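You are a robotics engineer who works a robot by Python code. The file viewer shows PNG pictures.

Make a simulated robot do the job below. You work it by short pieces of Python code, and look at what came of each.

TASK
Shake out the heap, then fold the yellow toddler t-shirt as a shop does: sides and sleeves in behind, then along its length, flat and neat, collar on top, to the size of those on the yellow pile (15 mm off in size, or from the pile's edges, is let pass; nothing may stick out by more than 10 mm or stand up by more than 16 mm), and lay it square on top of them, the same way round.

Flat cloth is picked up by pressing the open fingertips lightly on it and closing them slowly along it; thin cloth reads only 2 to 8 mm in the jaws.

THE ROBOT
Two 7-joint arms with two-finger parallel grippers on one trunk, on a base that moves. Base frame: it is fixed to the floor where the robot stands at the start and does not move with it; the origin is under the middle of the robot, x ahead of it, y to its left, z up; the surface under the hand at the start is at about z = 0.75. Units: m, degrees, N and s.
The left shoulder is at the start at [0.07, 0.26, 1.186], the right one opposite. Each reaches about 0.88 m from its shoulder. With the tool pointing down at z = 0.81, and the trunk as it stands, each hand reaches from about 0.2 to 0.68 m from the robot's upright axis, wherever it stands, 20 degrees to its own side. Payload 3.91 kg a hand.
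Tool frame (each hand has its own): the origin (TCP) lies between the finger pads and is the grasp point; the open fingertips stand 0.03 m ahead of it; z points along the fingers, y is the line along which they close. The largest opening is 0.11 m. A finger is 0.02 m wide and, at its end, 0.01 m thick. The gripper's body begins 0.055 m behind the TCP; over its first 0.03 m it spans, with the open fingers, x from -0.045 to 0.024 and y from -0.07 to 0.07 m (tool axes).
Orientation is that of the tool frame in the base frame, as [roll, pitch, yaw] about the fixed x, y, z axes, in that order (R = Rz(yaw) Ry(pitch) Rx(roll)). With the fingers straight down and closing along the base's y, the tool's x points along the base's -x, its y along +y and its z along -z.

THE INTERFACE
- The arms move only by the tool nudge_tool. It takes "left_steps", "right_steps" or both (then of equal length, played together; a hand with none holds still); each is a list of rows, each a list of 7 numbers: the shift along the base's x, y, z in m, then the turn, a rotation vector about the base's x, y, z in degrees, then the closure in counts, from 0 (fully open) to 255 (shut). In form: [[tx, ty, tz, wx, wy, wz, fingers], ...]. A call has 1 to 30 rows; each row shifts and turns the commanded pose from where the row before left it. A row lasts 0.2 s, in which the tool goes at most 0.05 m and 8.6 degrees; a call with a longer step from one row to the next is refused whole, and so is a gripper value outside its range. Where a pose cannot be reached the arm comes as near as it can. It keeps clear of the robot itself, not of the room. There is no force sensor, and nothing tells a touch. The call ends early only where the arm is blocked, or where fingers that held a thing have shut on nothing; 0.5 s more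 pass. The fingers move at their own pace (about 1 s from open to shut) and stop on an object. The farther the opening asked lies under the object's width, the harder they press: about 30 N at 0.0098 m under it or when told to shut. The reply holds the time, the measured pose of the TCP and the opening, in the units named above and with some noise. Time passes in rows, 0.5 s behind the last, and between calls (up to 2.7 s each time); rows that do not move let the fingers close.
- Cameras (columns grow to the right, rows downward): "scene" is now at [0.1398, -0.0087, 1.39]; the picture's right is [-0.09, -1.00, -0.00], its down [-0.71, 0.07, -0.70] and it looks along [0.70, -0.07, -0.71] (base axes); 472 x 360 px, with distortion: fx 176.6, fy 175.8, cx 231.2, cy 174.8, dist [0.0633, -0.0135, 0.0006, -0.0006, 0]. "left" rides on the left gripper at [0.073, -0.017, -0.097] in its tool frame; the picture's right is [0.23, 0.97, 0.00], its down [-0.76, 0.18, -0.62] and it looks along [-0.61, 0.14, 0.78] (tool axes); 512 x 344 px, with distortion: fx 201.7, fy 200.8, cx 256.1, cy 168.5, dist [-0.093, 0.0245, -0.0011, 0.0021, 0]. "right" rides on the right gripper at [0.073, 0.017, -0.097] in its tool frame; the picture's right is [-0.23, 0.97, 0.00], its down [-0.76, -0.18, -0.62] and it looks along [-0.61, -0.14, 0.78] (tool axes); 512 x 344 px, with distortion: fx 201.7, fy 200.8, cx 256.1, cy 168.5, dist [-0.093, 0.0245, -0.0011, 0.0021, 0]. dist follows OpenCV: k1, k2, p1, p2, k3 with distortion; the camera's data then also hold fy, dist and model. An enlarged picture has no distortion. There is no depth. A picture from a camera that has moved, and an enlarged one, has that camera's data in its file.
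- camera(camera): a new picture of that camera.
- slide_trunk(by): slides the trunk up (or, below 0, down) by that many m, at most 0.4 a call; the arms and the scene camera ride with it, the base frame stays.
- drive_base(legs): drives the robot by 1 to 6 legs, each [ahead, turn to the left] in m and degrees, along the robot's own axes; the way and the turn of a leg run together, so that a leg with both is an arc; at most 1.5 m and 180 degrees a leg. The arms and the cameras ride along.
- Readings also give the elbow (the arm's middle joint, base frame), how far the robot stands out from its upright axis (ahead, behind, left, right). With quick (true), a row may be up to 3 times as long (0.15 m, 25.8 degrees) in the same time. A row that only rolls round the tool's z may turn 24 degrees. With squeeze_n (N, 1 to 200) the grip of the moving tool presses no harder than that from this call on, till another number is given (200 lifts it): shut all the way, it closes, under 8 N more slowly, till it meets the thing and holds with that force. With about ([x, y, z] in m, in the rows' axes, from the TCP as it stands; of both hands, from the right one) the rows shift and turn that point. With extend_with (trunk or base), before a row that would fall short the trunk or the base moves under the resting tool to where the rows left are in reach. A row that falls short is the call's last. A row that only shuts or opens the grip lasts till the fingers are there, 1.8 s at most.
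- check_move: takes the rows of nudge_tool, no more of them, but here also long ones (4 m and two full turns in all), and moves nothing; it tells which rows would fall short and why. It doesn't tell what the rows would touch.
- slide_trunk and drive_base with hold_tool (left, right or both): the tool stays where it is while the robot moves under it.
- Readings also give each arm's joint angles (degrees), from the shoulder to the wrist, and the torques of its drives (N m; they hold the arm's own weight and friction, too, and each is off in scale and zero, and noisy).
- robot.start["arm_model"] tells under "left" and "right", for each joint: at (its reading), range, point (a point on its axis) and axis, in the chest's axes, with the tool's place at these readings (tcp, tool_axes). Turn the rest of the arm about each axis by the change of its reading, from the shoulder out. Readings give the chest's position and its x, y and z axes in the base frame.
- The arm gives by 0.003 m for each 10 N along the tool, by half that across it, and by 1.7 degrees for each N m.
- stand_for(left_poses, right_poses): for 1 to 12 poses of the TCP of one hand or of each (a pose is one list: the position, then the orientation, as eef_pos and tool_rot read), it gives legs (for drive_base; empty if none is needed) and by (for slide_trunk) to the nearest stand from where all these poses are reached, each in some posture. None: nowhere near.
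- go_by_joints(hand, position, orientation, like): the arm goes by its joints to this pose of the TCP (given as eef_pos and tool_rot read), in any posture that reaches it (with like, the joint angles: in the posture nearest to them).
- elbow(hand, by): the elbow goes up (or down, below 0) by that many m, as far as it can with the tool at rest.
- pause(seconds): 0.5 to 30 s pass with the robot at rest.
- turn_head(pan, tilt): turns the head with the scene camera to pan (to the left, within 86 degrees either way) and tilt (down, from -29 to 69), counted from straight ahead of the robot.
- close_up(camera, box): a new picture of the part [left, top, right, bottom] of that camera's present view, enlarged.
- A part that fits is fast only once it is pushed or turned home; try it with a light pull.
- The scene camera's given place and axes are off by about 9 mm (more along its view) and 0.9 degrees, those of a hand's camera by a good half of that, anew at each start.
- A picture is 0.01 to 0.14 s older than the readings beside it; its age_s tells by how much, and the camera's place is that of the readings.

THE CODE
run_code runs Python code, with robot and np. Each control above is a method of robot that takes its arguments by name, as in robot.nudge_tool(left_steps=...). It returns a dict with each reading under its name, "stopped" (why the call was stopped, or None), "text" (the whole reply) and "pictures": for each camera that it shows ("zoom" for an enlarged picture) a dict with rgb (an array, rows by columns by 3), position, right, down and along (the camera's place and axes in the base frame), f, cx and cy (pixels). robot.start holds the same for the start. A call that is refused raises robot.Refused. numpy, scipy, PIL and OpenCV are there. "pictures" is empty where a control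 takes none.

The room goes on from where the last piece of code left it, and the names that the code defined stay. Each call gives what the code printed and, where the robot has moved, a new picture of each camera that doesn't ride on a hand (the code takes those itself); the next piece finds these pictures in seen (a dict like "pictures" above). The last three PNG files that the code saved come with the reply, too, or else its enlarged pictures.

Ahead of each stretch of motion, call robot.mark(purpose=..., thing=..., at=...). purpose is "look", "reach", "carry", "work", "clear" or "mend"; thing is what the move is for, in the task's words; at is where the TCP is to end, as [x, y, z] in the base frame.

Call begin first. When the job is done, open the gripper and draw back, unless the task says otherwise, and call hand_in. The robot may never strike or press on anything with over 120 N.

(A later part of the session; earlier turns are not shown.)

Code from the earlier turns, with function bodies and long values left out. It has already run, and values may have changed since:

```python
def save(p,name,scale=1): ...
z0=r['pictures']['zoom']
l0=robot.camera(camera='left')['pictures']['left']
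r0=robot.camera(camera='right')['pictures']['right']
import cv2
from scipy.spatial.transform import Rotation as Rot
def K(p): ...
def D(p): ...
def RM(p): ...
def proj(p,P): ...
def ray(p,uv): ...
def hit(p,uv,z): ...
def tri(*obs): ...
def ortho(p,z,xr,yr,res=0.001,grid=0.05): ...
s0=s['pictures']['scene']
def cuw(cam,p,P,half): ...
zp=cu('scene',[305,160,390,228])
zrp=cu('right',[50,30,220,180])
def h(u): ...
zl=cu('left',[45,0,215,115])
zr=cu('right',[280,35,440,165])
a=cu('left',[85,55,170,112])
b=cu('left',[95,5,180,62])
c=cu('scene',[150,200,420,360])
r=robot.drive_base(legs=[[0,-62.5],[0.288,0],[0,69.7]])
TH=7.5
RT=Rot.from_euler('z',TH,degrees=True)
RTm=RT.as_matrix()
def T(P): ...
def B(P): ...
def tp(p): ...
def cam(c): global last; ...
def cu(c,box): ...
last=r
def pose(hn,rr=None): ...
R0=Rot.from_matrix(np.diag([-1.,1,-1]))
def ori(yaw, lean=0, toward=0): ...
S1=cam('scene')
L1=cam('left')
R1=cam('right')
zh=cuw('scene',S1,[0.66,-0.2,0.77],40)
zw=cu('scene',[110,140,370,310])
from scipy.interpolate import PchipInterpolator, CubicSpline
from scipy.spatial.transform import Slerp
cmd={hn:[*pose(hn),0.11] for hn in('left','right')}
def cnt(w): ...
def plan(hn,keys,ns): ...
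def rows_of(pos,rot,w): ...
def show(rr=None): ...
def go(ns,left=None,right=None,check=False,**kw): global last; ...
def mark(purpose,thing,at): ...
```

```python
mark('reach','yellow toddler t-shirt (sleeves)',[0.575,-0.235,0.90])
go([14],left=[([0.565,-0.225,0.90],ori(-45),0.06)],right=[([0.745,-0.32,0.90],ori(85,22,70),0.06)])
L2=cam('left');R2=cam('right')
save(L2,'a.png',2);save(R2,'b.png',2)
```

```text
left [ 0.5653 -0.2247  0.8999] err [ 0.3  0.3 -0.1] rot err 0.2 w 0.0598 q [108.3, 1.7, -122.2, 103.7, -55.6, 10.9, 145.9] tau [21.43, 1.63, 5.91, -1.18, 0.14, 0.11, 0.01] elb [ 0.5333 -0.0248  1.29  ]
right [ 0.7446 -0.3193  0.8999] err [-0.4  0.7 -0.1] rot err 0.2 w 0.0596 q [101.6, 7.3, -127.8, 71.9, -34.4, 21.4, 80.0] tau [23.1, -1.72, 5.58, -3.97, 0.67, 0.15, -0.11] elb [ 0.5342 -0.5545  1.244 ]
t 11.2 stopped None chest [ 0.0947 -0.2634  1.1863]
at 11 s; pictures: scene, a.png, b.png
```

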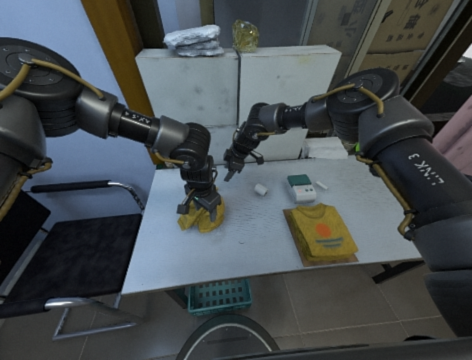

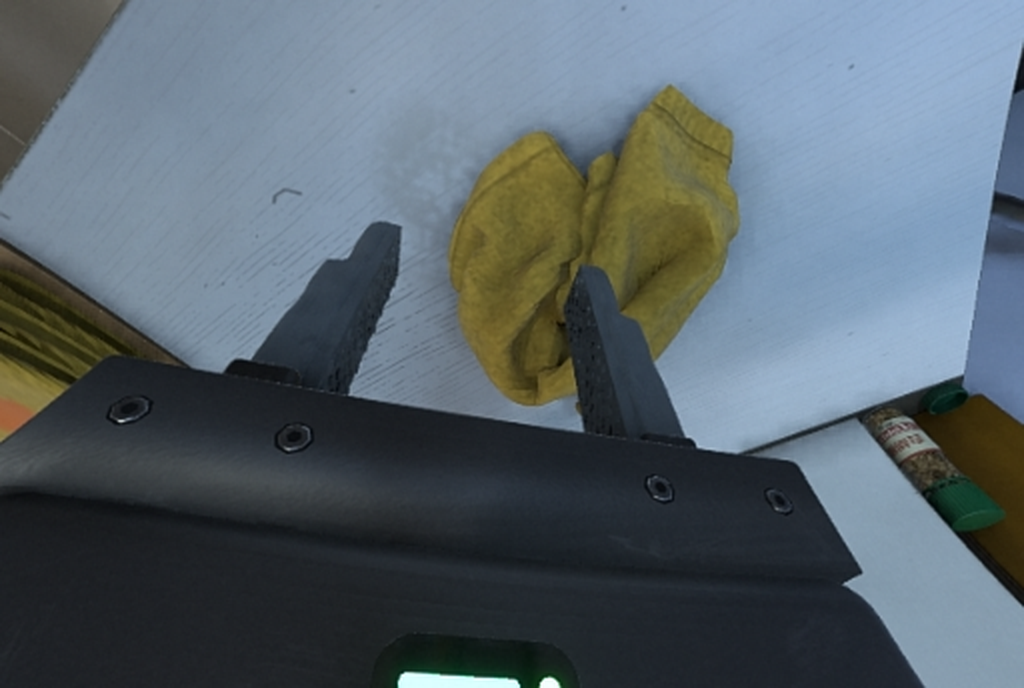

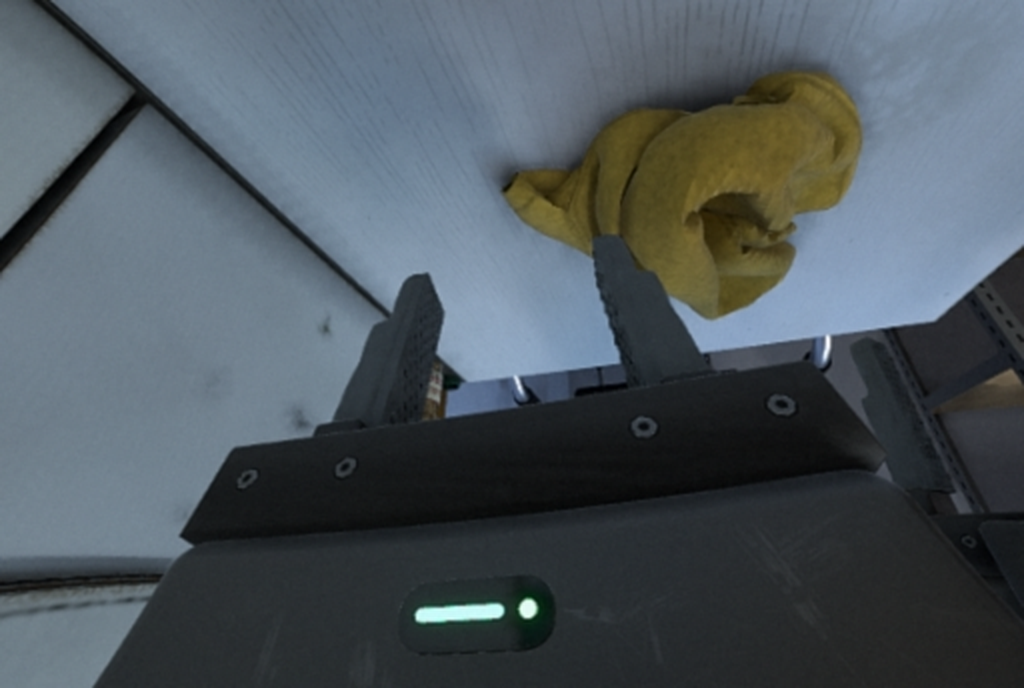

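```python
La=cu('left',[205,35,385,160]); Ra=cu('right',[240,65,340,135]); Rb=cu('right',[320,25,450,115])
save(La,'a.png',2);save(Ra,'b.png',2);save(Rb,'c.png',2)
```

```text
at 11 s; pictures: a.png, b.png, c.png
```

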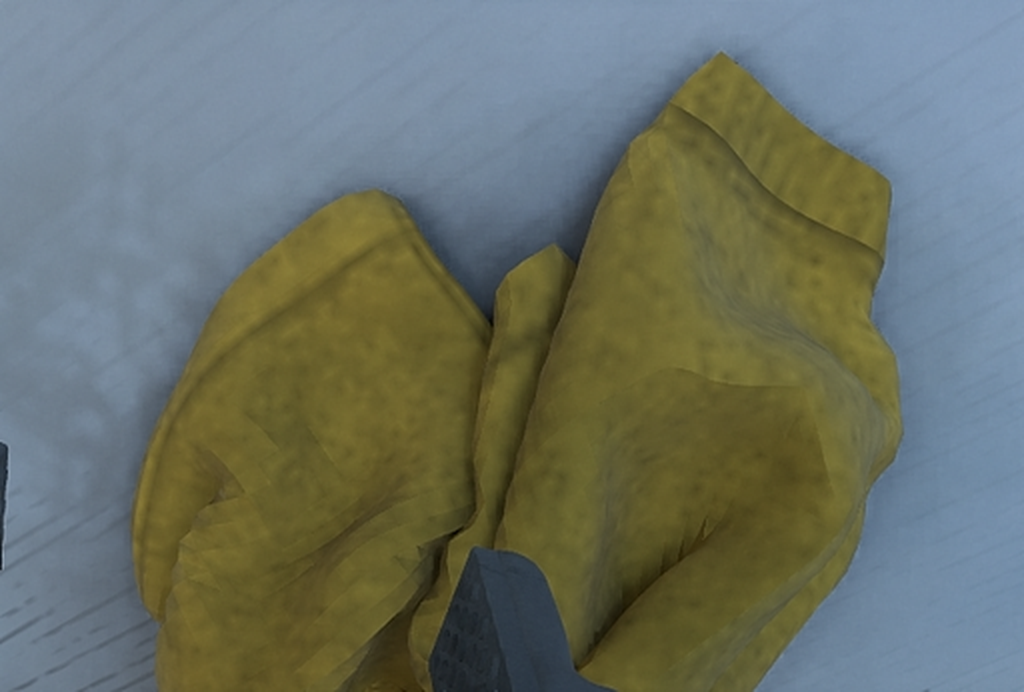

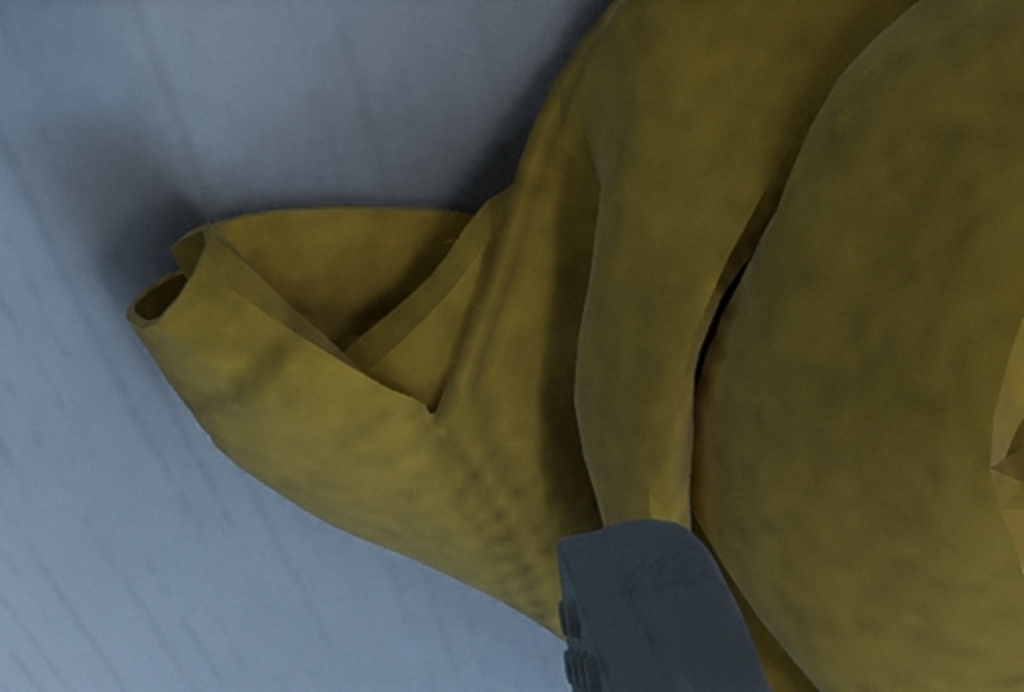

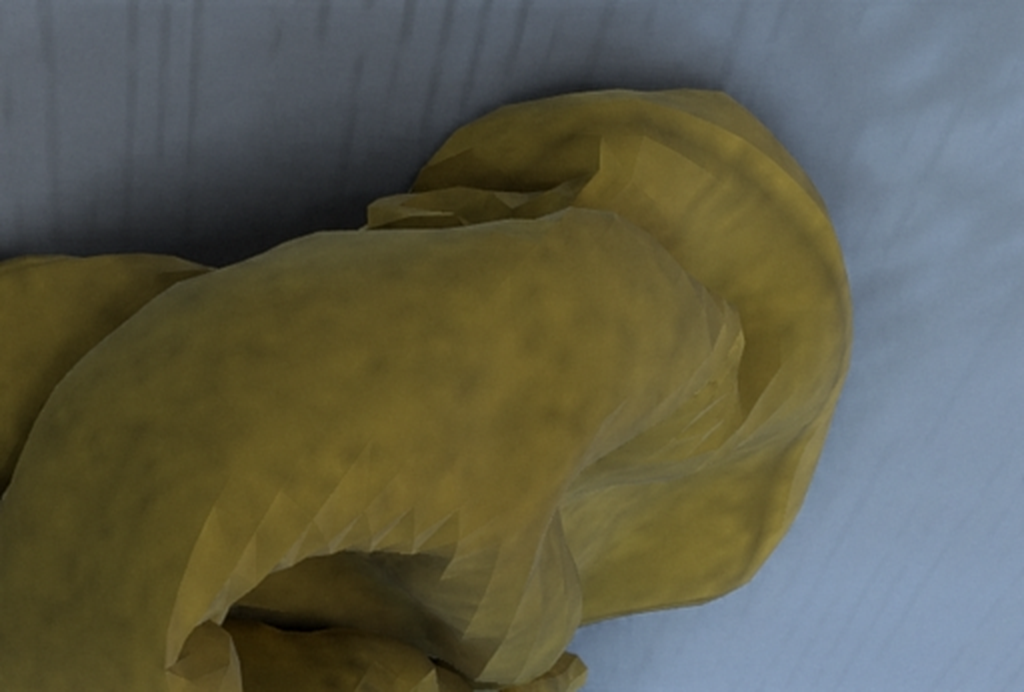

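```python
print('cuff A',tri((La,h((720,52))),(zh,h((243,629))),(tp(zl),h((650,103))),(tp(zr),h((693,77)))))
print('cuff B',tri((La,h((890,185))),(zh,h((183,523))),(tp(zl),h((745,268))),(tp(zr),h((751,175)))))
print('far tip',tri((Ra,h((128,320))),(zh,h((645,114))),(tp(zl),h((380,640)))))
print('far tip2',tri((Ra,h((205,227))),(zh,h((659,146)))))
print('armpit',tri((Ra,h((432,410))),(zh,h((585,180))),(tp(zl),h((418,590)))))
print('dot',tri((L2,h((851,67))),(tp(zl),h((933,285))),(tp(zr),h((950,102)))))
print('dot',tri((L2,h((851,67))),(tp(zl),h((933,285)))))
print('hook',tri((L2,h((301,194))),(tp(zr),h((52,125)))))
for p,uv in[(L2,(851,67)),(tp(zl),(933,285)),(tp(zr),(950,102))]: print(hit(p,h(uv),0.745))
o=np.hstack([ortho(L2,0.755,(0.52,0.84),(-0.34,-0.06),0.0006,0.02),ortho(R2,0.755,(0.52,0.84),(-0.34,-0.06),0.0006,0.02)]);save(o,'a.png')
```

```text
cuff A (array([ 0.5667, -0.1282,  0.7622]), array([0.0061, 0.0051, 0.0018, 0.005 ]))
cuff B (array([ 0.6086, -0.1052,  0.7598]), array([0.0062, 0.0057, 0.0005, 0.0043]))
far tip (array([ 0.7616, -0.2721,  0.7782]), array([0.0071, 0.0049, 0.0085]))
far tip2 (array([ 0.7597, -0.2719,  0.7628]), array([0.0001, 0.0001]))
armpit (array([ 0.7333, -0.2471,  0.7783]), array([0.0039, 0.0039, 0.0044]))
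dot (array([ 0.6076, -0.0408,  0.7529]), array([0.0052, 0.0006, 0.0048]))
dot (array([ 0.605 , -0.0397,  0.7561]), array([0.0025, 0.0025]))
hook (array([ 0.5039, -0.3353,  0.7592]), array([0.005, 0.005]))
[[ 0.6071 -0.0325  0.745 ]]
[[ 0.6086 -0.0432  0.745 ]]
[[ 0.6146 -0.0379  0.745 ]]
at 11 s; pictures: a.png
```

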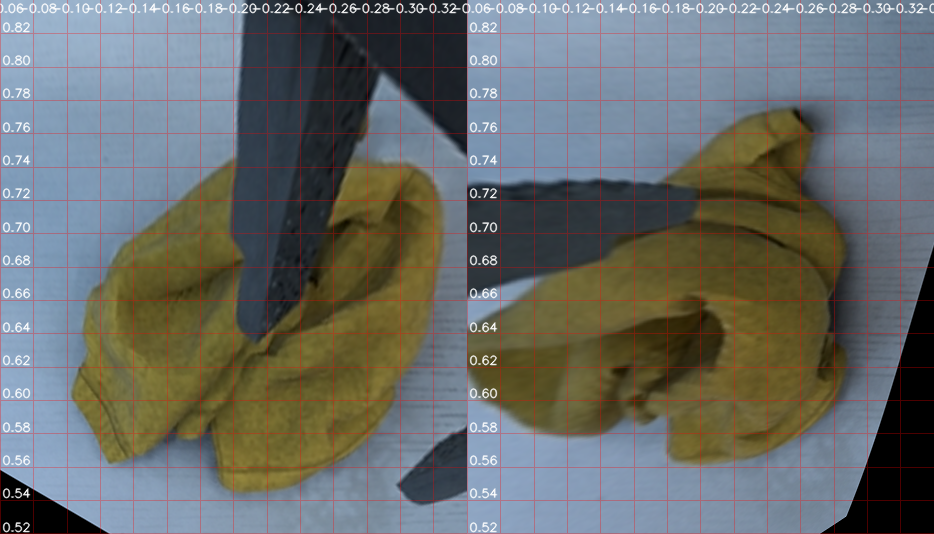

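```python
def tiles(c,boxes): return [cu(c,b) for b in boxes]
DB=[]  # (camera, epoch, viewid, picture)
def add(c,ep,vid,ps):
    for p in ps: DB.append((c,ep,vid,p))
add('left',1,'L2',[L2,La]+tiles('left',[[0,0,190,128],[130,0,320,128],[320,0,510,128],[330,90,512,212],[20,70,210,198]]))
add('right',1,'R2',[R2,Ra,Rb]+tiles('right',[[30,0,220,128],[170,0,360,128],[322,0,512,128],[322,70,512,198]]))
add('left',1,'L1',[L1]); add('right',1,'R1',[R1])
add('scene',1,'S1',[S1,zh,zw]+tiles('scene',[[115,230,205,299],[190,220,280,289],[225,165,315,234],[275,195,365,264]]))
add('left',0,'L0',[tp(l0),tp(zl),tp(a),tp(b)]); add('right',0,'R0',[tp(r0),tp(zr),tp(zrp)]); add('scene',0,'S0',[tp(s0),tp(z0),tp(zp),tp(c)])
def mosaic(vid,z,xr,yr,res,fix=None):
    ps=sorted([(fix(c,e,p) if fix else p) for c,e,v,p in DB if v==vid],key=lambda p:p['f'])
    xs=np.arange(xr[1],xr[0],-res); ys=np.arange(yr[1],yr[0],-res); X,Y=np.meshgrid(xs,ys,indexing='ij')
    out=np.zeros(X.shape+(3,),np.uint8)
    for p in ps:
        uv=proj(p,np.c_[X.ravel(),Y.ravel(),np.full(X.size,z)]).astype(np.float32); H,W=p['rgb'].shape[:2]
        m=((uv[:,0]>1)&(uv[:,0]<W-2)&(uv[:,1]>1)&(uv[:,1]<H-2)).reshape(X.shape)
        im=cv2.remap(p['rgb'],uv[:,0].reshape(X.shape),uv[:,1].reshape(X.shape),cv2.INTER_CUBIC); out[m]=im[m]
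    return out
XR=(0.38,0.96);YR=(-0.8,0.08)
ms={v:mosaic(v,0.75,XR,YR,0.001) for v in['L2','R2','L1','R1','S1','L0','R0','S0']}
save(np.vstack([ms['L2'],ms['R2']]),'a.png');save(np.vstack([ms['S1'],ms['L1']]),'b.png');save(np.vstack([ms['R1'],ms['R0']]),'c.png')
```

```text
at 11 s; pictures: a.png, b.png, c.png
```

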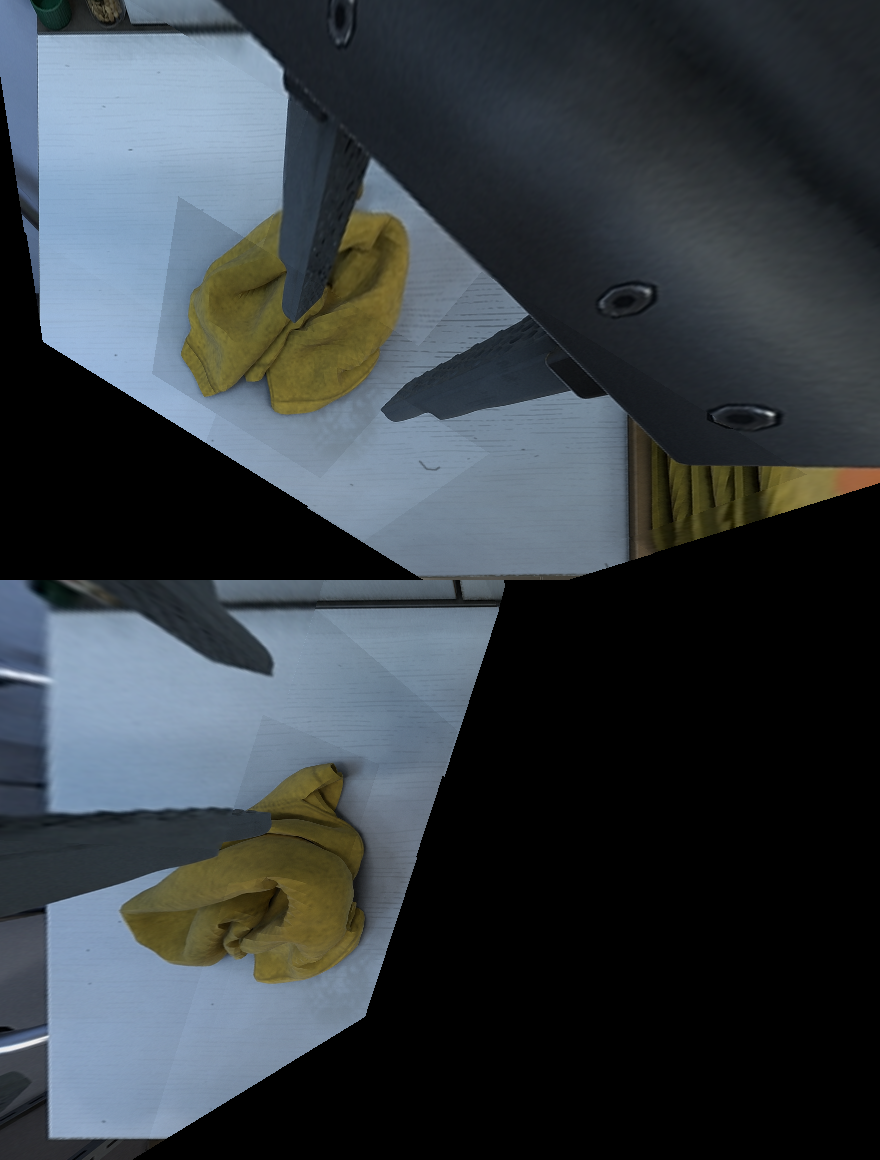

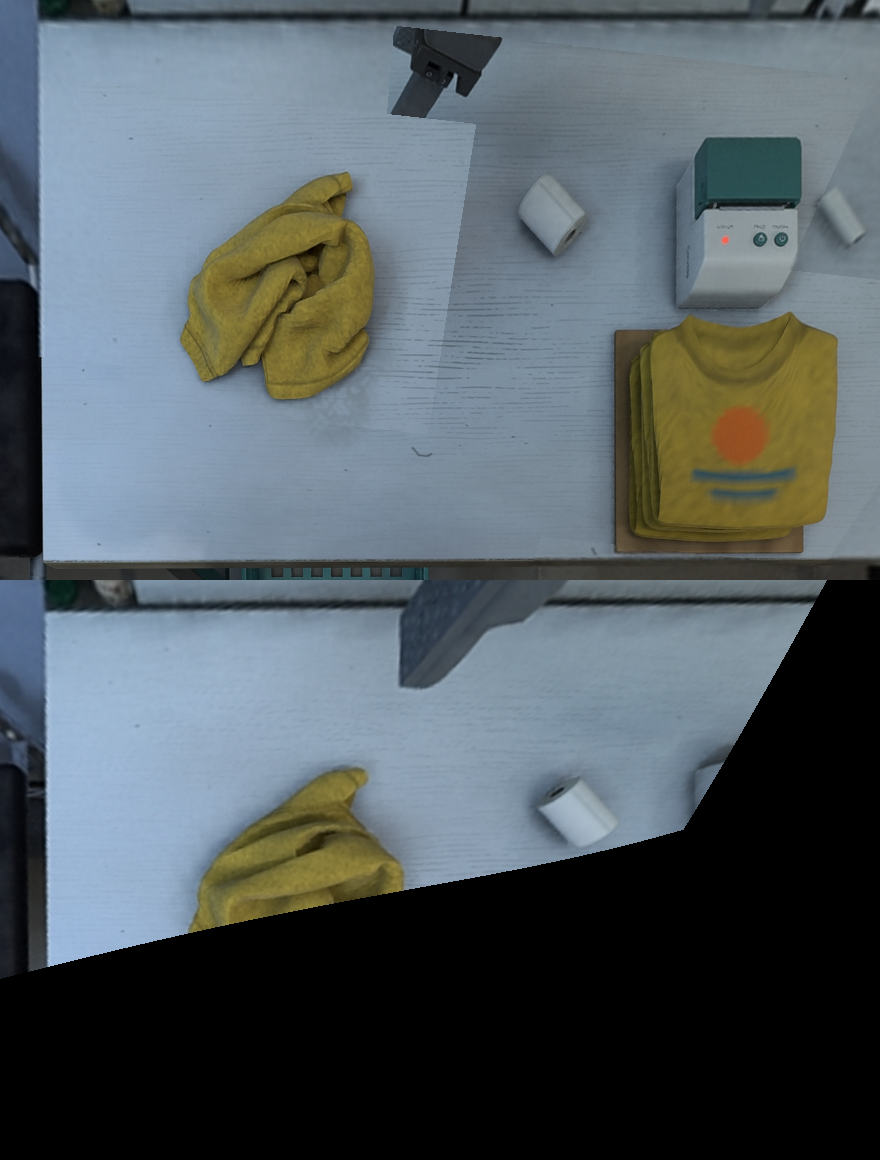

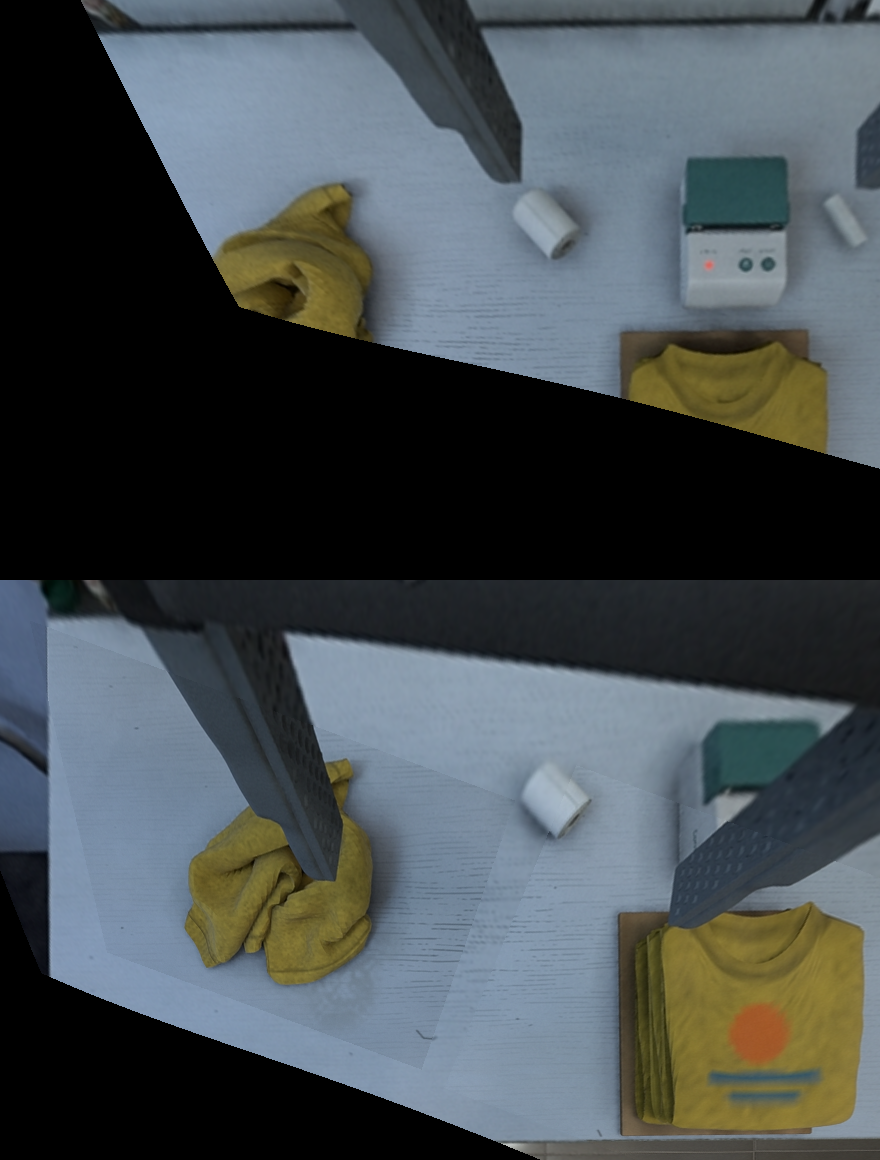

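```python
from scipy.optimize import least_squares
from scipy import ndimage as ndi
def hp(im):
    g=im.astype(np.float32).mean(2); f=im.astype(np.float32)
    ok=(f[...,2]>95)&(f[...,2]>=f[...,0])
    ok=ndi.binary_closing(ok,iterations=3); ok=ndi.binary_erosion(ok,iterations=8)
    x=cv2.GaussianBlur(g,(0,0),0.9)-cv2.GaussianBlur(g,(0,0),3.5)
    return np.clip(x,-10,10)*ok,ok
def matches(ms,views,XR,YR,res=0.001,hs=20,sr=20,thr=0.5):
    H={v:hp(ms[v]) for v in views}; out=[]
    for i,va in enumerate(views):
        for vb in views[i+1:]:
            A,oa=H[va];Bm,ob=H[vb]; n=0
            for y in range(hs+sr,A.shape[0]-hs-sr,18):
                for x in range(hs+sr,A.shape[1]-hs-sr,18):
                    u=XR[1]-y*res; v=YR[1]-x*res
                    if u>0.91 or u<0.41 or v>0.015 or (v<-0.42 and u>0.68 and u<0.84) or (v<-0.52 and u<0.84): continue
                    if oa[y-hs:y+hs+1,x-hs:x+hs+1].mean()<0.95 or ob[y-hs:y+hs+1,x-hs:x+hs+1].mean()<0.9: continue
                    m=cv2.matchTemplate(Bm[y-hs-sr:y+hs+sr+1,x-hs-sr:x+hs+sr+1],A[y-hs:y+hs+1,x-hs:x+hs+1],cv2.TM_CCOEFF_NORMED)
                    j,k=np.unravel_index(m.argmax(),m.shape); pk=m[j,k]
                    if pk<thr or j in(0,2*sr) or k in(0,2*sr): continue
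                    m2=m.copy(); m2[max(j-3,0):j+4,max(k-4,0):k+5]=-1
                    if pk-m2.max()<0.08: continue
                    dj=0.5*(m[j-1,k]-m[j+1,k])/(m[j-1,k]-2*pk+m[j+1,k]); dk=0.5*(m[j,k-1]-m[j,k+1])/(m[j,k-1]-2*pk+m[j,k+1])
                    out.append((va,vb,np.array([u,v]),np.array([u-(j-sr+dj)*res,v-(k-sr+dk)*res]))); n+=1
            if n: print(va,vb,n,end='; ')
    return out
views=list(ms); M=matches(ms,views,XR,YR)
VI={}
for c_,e_,v_,p_ in DB: VI.setdefault(v_,(c_,e_,p_))
CI={'left':0,'right':1,'scene':2}
def applyfix(x,c,e,p):
    i=CI[c]*6; R=RM(p); q=dict(p)
    Rn=Rot.from_rotvec(x[i:i+3]).as_matrix()@R; pos=p['position']+x[i+3:i+6]@R
    if e==0:
        Rz=Rot.from_euler('z',x[20]).as_matrix(); Rn=Rn@Rz.T; pos=Rz@pos+np.array([x[18],x[19],0])
    q['right'],q['down'],q['along']=Rn; q['position']=pos; return q
def camdirs(v,uvs,z=0.75):
    p=VI[v][2]; return (np.c_[uvs,np.full(len(uvs),z)]-p['position'])@RM(p).T
def groups(M):
    G={}
    for va,vb,pa,pb in M: G.setdefault((va,vb),[]).append((pa,pb))
    return [(va,vb,camdirs(va,np.array([q[0] for q in L])),camdirs(vb,np.array([q[1] for q in L]))) for (va,vb),L in G.items()]
GG=groups(M)
sig=np.r_[[0.006]*3,[0.003]*3,[0.006]*3,[0.003]*3,[0.01]*3,[0.006]*3,0.008,0.008,0.01,0.01]
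def resid(x,prior=True):
    z=0.75+x[21]; out=[]
    for va,vb,da,db in GG:
        P=[]
        for v,d in((va,da),(vb,db)):
            q=applyfix(x,*VI[v]); w=d@RM(q); P.append((q['position']+w*((z-q['position'][2])/w[:,2])[:,None])[:,:2])
        out.append(((P[0]-P[1])/0.001/np.sqrt(max(len(da)/8,1))).ravel())
    if prior: out.append(x/sig)
    return np.concatenate(out)
sol=least_squares(resid,np.zeros(22),loss='soft_l1',x_scale=sig); sol=least_squares(resid,sol.x,loss='cauchy',x_scale=sig); XF=sol.x
print();print(XF[:18].reshape(3,6),XF[18:]); print(np.median(abs(resid(XF,False))),np.percentile(abs(resid(XF,False)),90))
print(np.sqrt(np.diag(np.linalg.inv(sol.jac.T@sol.jac))))
```

```text
L2 R2 2; L2 L1 46; L2 R1 7; L2 S1 129; L2 L0 29; L2 R0 92; L2 S0 47; R2 L1 21; R2 R1 2; R2 S1 85; R2 L0 1; R2 R0 7; R2 S0 14; L1 R1 21; L1 S1 72; L1 L0 35; L1 R0 33; R1 S1 49; R1 L0 11; R1 R0 48; R1 S0 17; S1 L0 44; S1 R0 182; S1 S0 123; L0 R0 38; L0 S0 10; R0 S0 95; 
[[ 0.0011 -0.0001 -0.0023  0.0074  0.0007  0.0083]
 [-0.0004 -0.0009 -0.0044  0.0001 -0.0013 -0.0056]
 [ 0.0085  0.0006  0.0052  0.0013 -0.0033 -0.0079]] [ 0.0009 -0.0003  0.     -0.0032]
0.09288430403679754 0.32030599314798713
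[0.0016 0.0011 0.0009 0.0005 0.0019 0.0017 0.0013 0.0014 0.0011 0.0007
 0.002  0.0016 0.0016 0.0014 0.001  0.0013 0.0022 0.002  0.0003 0.0005
 0.0006 0.0022]
at 11 s; pictures: none, as the robot has not moved
```

```python
def fx(c,p,e=1): return applyfix(XF,c,e,p)
ZT=0.747
def tips(hn,p,w=None,img=None,sc=2):
    P,Q=pose(hn); w=last[hn+'_gripper_width'] if w is None else w
    im=cv2.resize(p['rgb'],None,fx=sc,fy=sc,interpolation=cv2.INTER_CUBIC) if img is None else img
    for sg in(1,-1):
        c=[P+Q.apply([x,sg*(w/2+dy),0.03]) for x,dy in((0.01,0),(-0.01,0),(-0.01,0.01),(0.01,0.01))]
        uv=(proj(p,c)+0.5)*sc-0.5; cv2.polylines(im,[np.int32(uv*16)],True,(255,0,0),1,cv2.LINE_AA,4)
    return im
Lt=cu('left',[160,85,330,200]);Rt=cu('right',[180,85,350,200])
save(tips('left',fx('left',Lt)),'a.png');save(tips('right',fx('right',Rt)),'b.png')
La_,zh_,zl_,zr_,Ra_=fx('left',La),fx('scene',zh),fx('left',tp(zl),0),fx('right',tp(zr),0),fx('right',Ra)
print('cuff A',tri((La_,h((720,52))),(zh_,h((243,629))),(zl_,h((650,103))),(zr_,h((693,77)))))
print('cuff B',tri((La_,h((890,185))),(zh_,h((183,523))),(zl_,h((745,268))),(zr_,h((751,175)))))
print('bump',tri((La_,h((637,140))),(zr_,h((642,112)))))
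print('far tip',tri((Ra_,h((128,320))),(zh_,h((645,114))),(zl_,h((380,640)))))
print('far tip2',tri((Ra_,h((205,227))),(zh_,h((659,146)))))
print('armpit',tri((Ra_,h((432,410))),(zh_,h((585,180))),(zl_,h((418,590)))))
print('collar?',tri((La_,h((555,245))),(zh_,h((365,574))),(zr_,h((571,168)))))
o=np.hstack([ortho(La_,0.76,(0.52,0.84),(-0.34,-0.06),0.0006,0.02),ortho(fx('left',L1),0.765,(0.52,0.84),(-0.34,-0.06),0.0006,0.02)]);save(o,'c.png')
```

```text
cuff A (array([ 0.5717, -0.122 ,  0.75  ]), array([0.0002, 0.0012, 0.0008, 0.0009]))
cuff B (array([ 0.614 , -0.0988,  0.7491]), array([0.0004, 0.0003, 0.0009, 0.0007]))
bump (array([ 0.574 , -0.1429,  0.7612]), array([0.0002, 0.0002]))
far tip (array([ 0.7659, -0.2691,  0.7674]), array([0.0041, 0.0017, 0.0048]))
far tip2 (array([ 0.7587, -0.2719,  0.7572]), array([0.0003, 0.0003]))
armpit (array([ 0.736 , -0.2434,  0.7688]), array([0.0001, 0.001 , 0.001 ]))
collar? (array([ 0.5851, -0.1635,  0.7555]), array([0.0001, 0.0005, 0.0005]))
at 11 s; pictures: a.png, b.png, c.png
```

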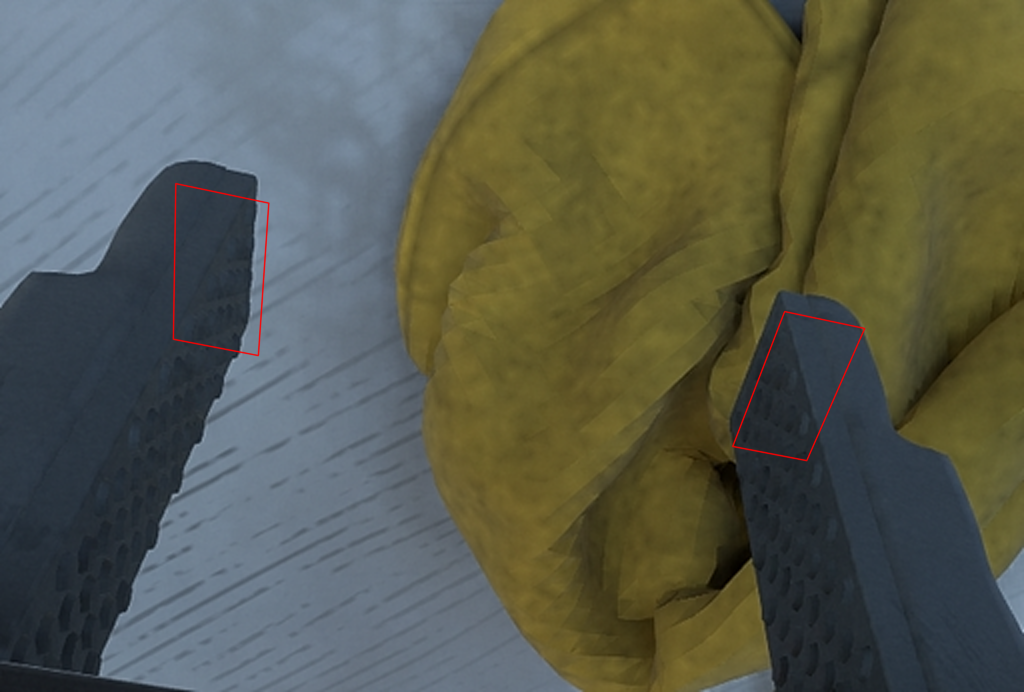

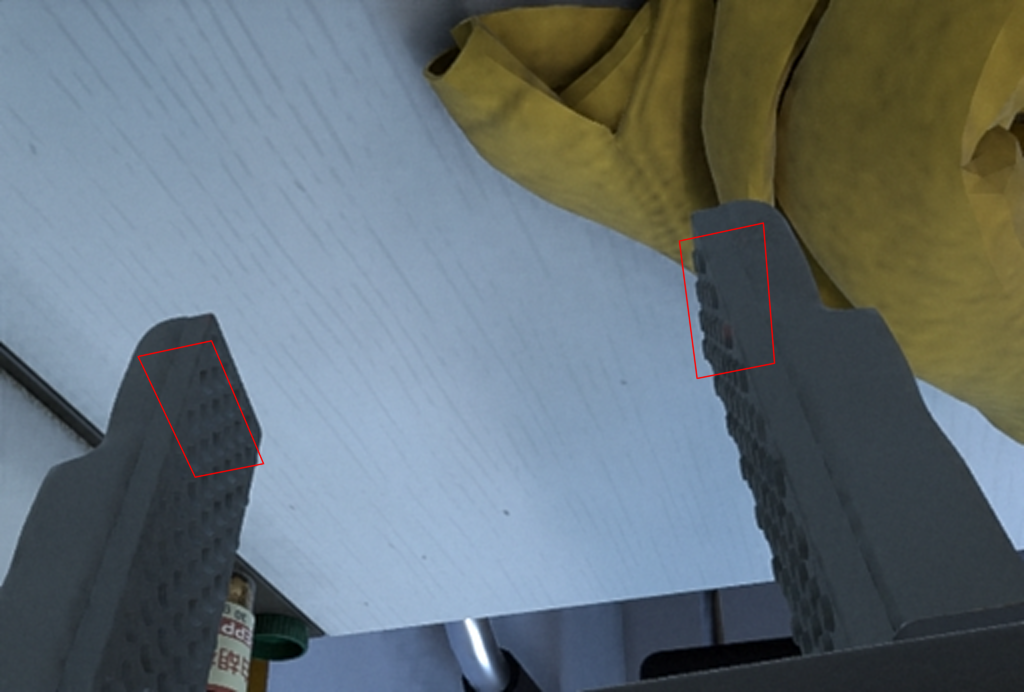

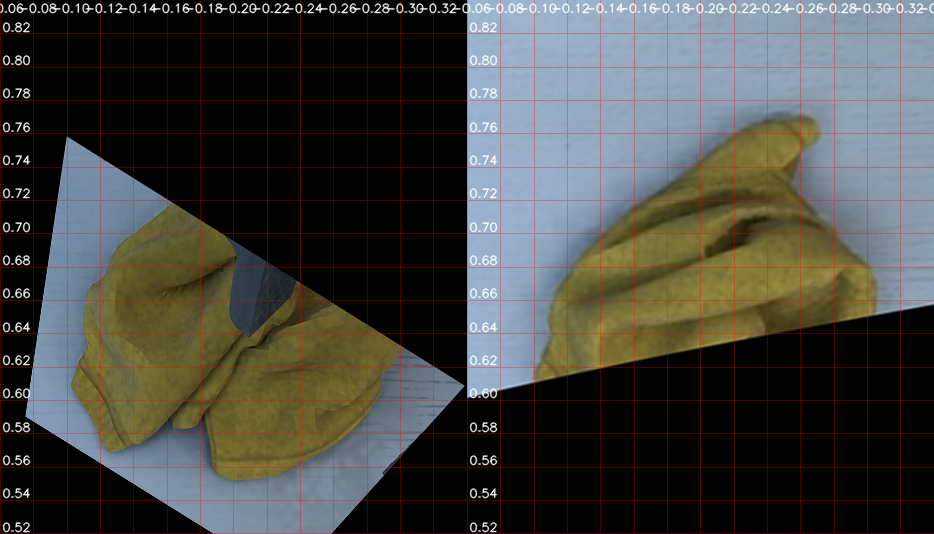

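```python
TIPOBS=[]
for hn,p,pts in(('left',Lt,[((256,176),0.01,-1),((249,325),-0.01,-1),((779,293),0.01,1),((729,425),-0.01,1)]),('right',Rt,[((213,314),0.01,-1),((262,435),-0.01,-1),((692,213),0.01,1)])):
    P,Q=pose(hn); w=last[hn+'_gripper_width']
    for uv,x_,sg in pts: TIPOBS.append((hn,p,h(uv),P+Q.apply([x_,sg*w/2,0.03])))
def resid2(x):
    o=[resid(x)]
    for hn,p,uv,P in TIPOBS:
        q=applyfix(x,hn,1,p); d=np.linalg.norm(P-q['position']); o.append((proj(q,P)[0]-uv)/q['f']*d/0.001)
    return np.concatenate(o)
sol=least_squares(resid2,XF,loss='soft_l1',x_scale=sig); XF=sol.x
print(XF[:18].reshape(3,6),XF[18:]); print(resid2(XF)[-14:])
ZT=0.75+XF[21]; print(ZT)
def at(u,v,zlow,Q,w=0.04):
    """TCP so that the fingertips' middle is over (u,v) and their lowest corner at zlow"""
    c=np.array([Q.apply([x,sg*(w/2+dy),0.03]) for x in(-0.01,0.01) for sg in(1,-1) for dy in(0,0.008)])
    m=Q.apply([0,0,0.03]); return np.array([u-m[0],v-m[1],zlow-c[:,2].min()])
QL=ori(-61);QR=ori(100,20,88)
kl=[(at(0.586,-0.131,0.80,QL),QL,0.05),(at(0.586,-0.131,ZT+0.002,QL),None,None)]
kr=[(at(0.758,-0.258,0.80,QR),QR,0.045),(at(0.758,-0.255,ZT+0.002,QR),None,None)]
rr=go([6,5],left=kl,right=kr,check=True)
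if 'every row' in rr['text']:
    mark('reach','yellow toddler t-shirt (sleeves)',kl[-1][0])
    go([6,5],left=kl,right=kr)
    save(cam('left'),'a.png',2);save(cam('right'),'b.png',2)
```

```text
[[ 0.     -0.0007 -0.0008  0.0072  0.0038  0.0057]
 [ 0.0002 -0.0013 -0.0022 -0.0003  0.002  -0.0083]
 [ 0.0088  0.0013  0.0069  0.0022 -0.0067 -0.0111]] [ 0.0005  0.0001 -0.0003  0.0003]
[ 2.4564  0.7477  2.0825  1.0939  0.3247 -0.286   0.2157 -0.0248  0.7627
  0.2735  0.9933  0.5239 -1.7536  0.6171]
0.7502599365919564
left max step 0.025 3.3
right max step 0.018 3.1
every row is in reach
left [ 0.5862 -0.1301  0.7826] err [0.2 0.9 0.3] rot err 0.2 w 0.0499 q [91.9, 14.2, -124.7, 98.3, -55.8, -3.0, 112.6] tau [20.76, -0.9, 6.68, 1.02, 0.26, -0.04, 0.05] elb [0.5433 0.0586 1.182 ]
right [ 0.7577 -0.2642  0.7864] err [0.1 1.1 0.6] rot err 0.1 w 0.0446 q [83.2, -10.1, -133.1, 34.0, -36.2, 38.3, 56.5] tau [23.35, -2.6, 2.75, -4.15, 0.52, 0.16, -0.11] elb [ 0.5249 -0.4413  1.122 ]
t 13.8 stopped None chest [ 0.0947 -0.2631  1.1867]
at 14 s; pictures: scene, a.png, b.png
```

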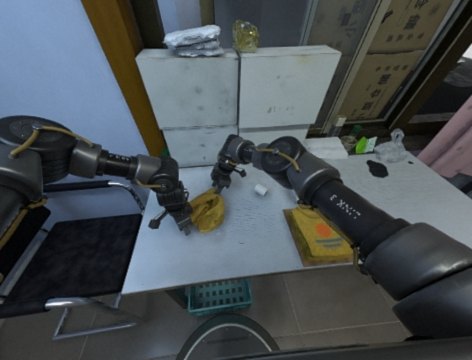

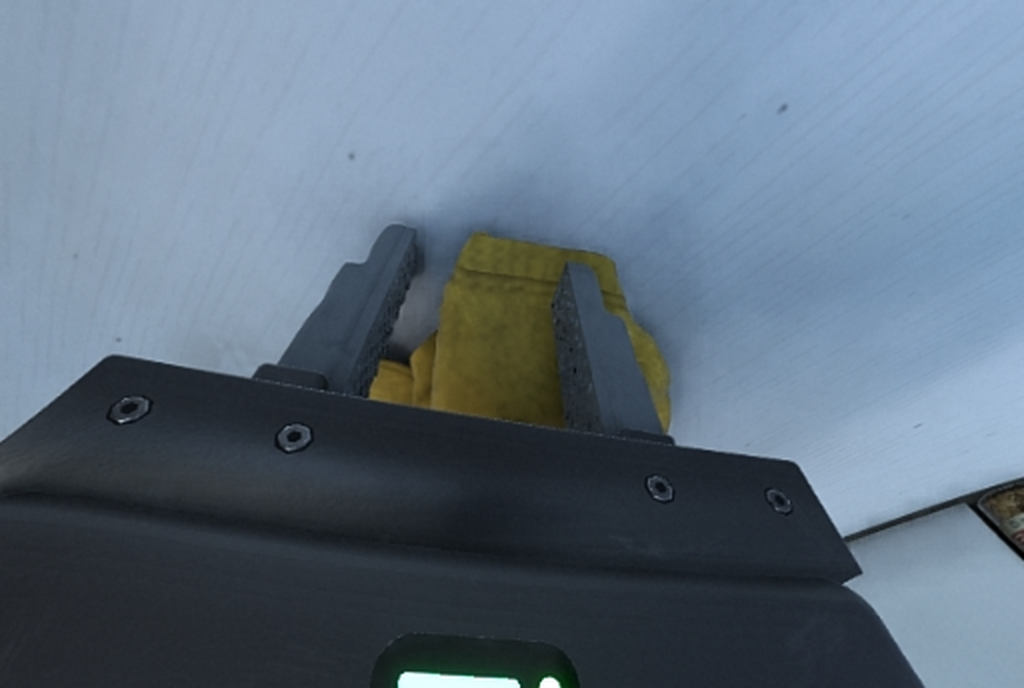

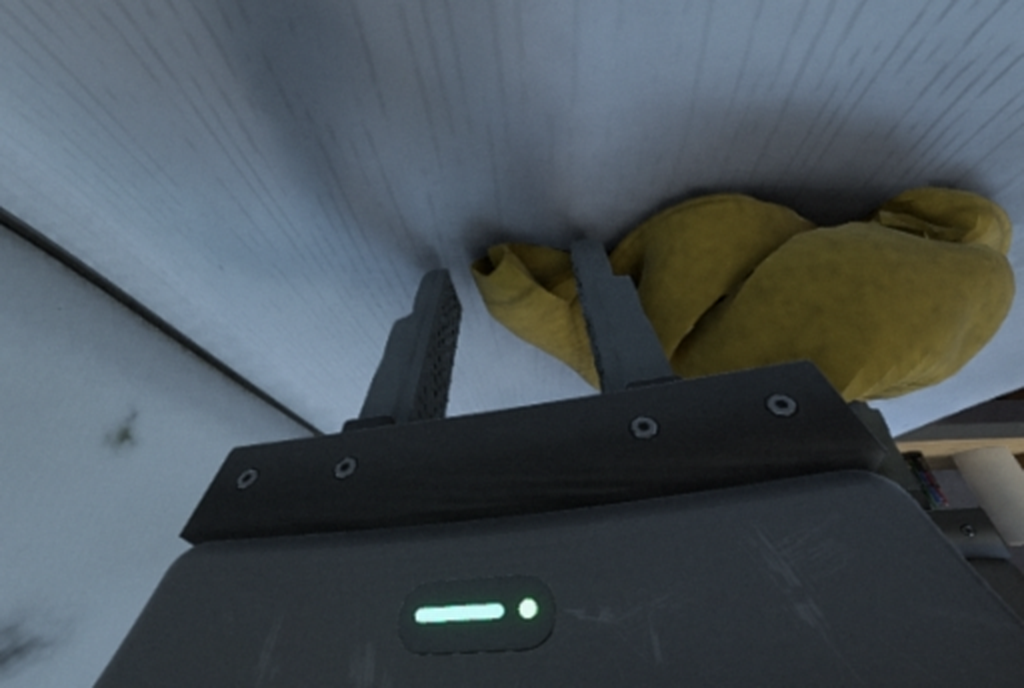

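```python
ZT=0.75
def fx(c,p,e=1): return applyfix(XF,c,e,p)
_cam,_cu=cam,cu
def cam(c): return fx(c,_cam(c))
def cu(c,box): return fx(c,_cu(c,box))
def d(hn,du=0,dv=0,dz=0): return cmd[hn][0]+np.array([du,dv,dz])
mark('work','yellow toddler t-shirt (pinch the sleeves)',d('left',dz=-0.002))
go([1,7,1],left=[(d('left',dz=-0.002),None,None),(None,None,0.0),(None,None,None)],right=[(d('right',dz=-0.002),None,None),(None,None,0.0),(None,None,None)])
save(cam('left'),'a.png',2);save(cam('right'),'b.png',2)
```

```text
left [ 0.5861 -0.1306  0.7821] err [0.1 0.4 1.8] rot err 0.3 w 0.0039 q [91.8, 14.1, -124.6, 98.1, -55.9, -3.0, 112.3] tau [19.47, -0.61, 5.35, -0.14, 0.18, 0.08, -0.04] elb [0.5432 0.0576 1.181 ]
right [ 0.7571 -0.2646  0.7845] err [-0.5  0.7  0.7] rot err 0.2 w 0.0028 q [82.9, -10.1, -133.2, 33.7, -36.1, 38.4, 56.4] tau [23.0, -2.39, 2.75, -4.84, 0.57, 0.29, -0.1] elb [ 0.5249 -0.4413  1.12  ]
t 27.2 stopped None chest [ 0.0944 -0.2632  1.1866]
at 27 s; pictures: scene, a.png, b.png
```

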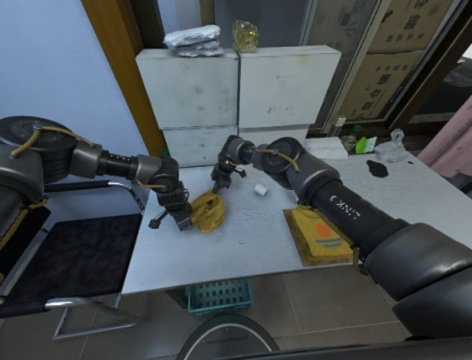

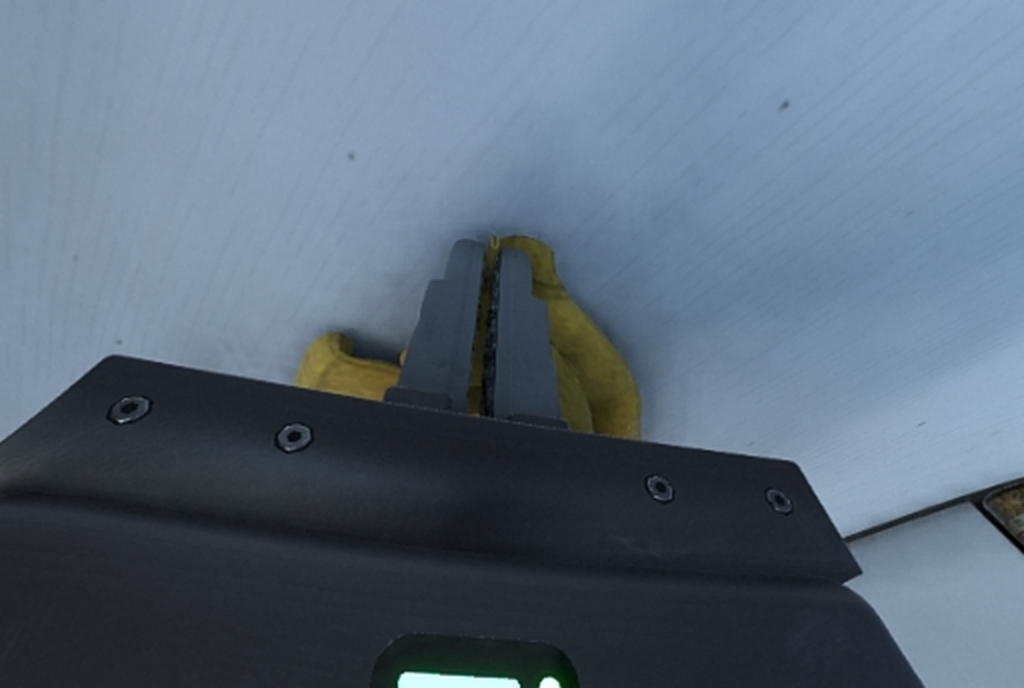

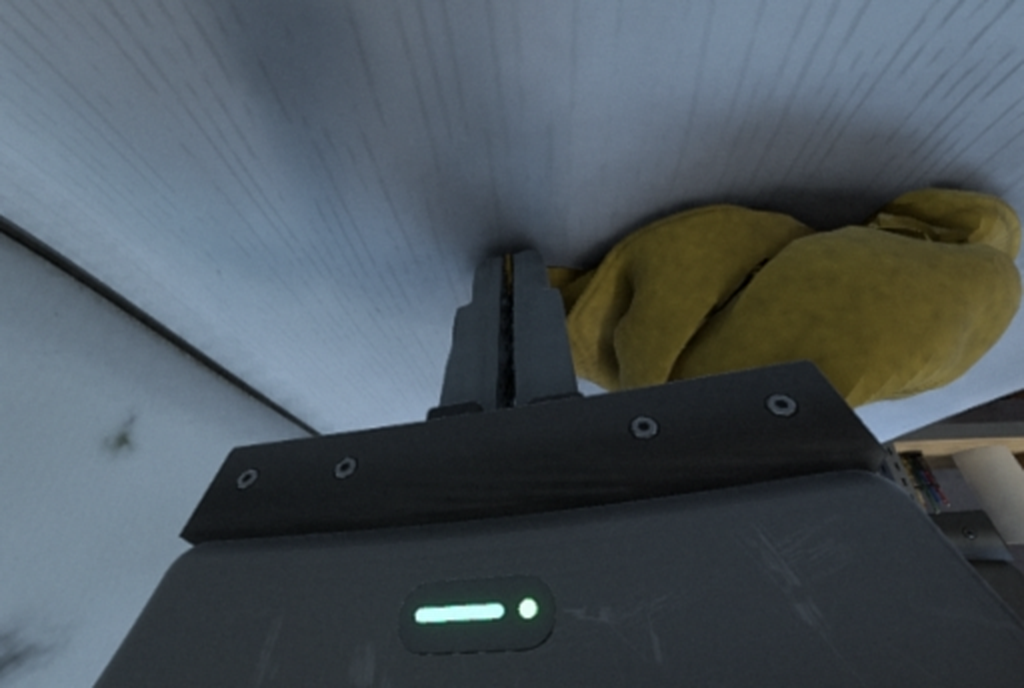

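```python
kl=[([0.595,-0.125,0.93],ori(-70,10,-60),None),([0.62,-0.105,1.16],ori(-85,30,-60),None)]
kr=[([0.715,-0.305,0.93],ori(95,22,80),None),([0.62,-0.385,1.16],ori(85,30,60),None)]
rr=go([7,9],left=kl,right=kr,check=True)
if 'every row' in rr['text']:
    mark('work','yellow toddler t-shirt (lift to shake out)',kl[-1][0])
    go([7,9],left=kl,right=kr)
    S=cam('scene'); Z=cuw('scene',S,[0.62,-0.245,1.0],110); save(Z,'a.png',2)
    save(cam('left'),'b.png',2);save(cam('right'),'c.png',2)
```

```text
left max step 0.032 3.2
right max step 0.036 1.9
every row is in reach
left [ 0.6205 -0.1042  1.1599] err [ 0.5  0.8 -0.1] rot err 0.3 w 0.0039 q [129.5, 39.6, -107.5, 112.5, -55.2, 21.9, 89.2] tau [17.22, -3.66, 7.3, -2.89, 1.05, -0.33, 0.05] elb [0.417  0.2104 1.376 ]
right [ 0.6198 -0.3838  1.1605] err [-0.2  1.2  0.5] rot err 0.2 w 0.0028 q [125.3, 33.0, -101.5, 110.0, -57.1, 19.6, 92.2] tau [16.68, -3.04, 6.73, -4.4, 0.72, -0.07, -0.11] elb [ 0.4342 -0.7087  1.374 ]
t 30.9 stopped None chest [ 0.0948 -0.2629  1.186 ]
at 33 s; pictures: scene, a.png, b.png, c.png
```

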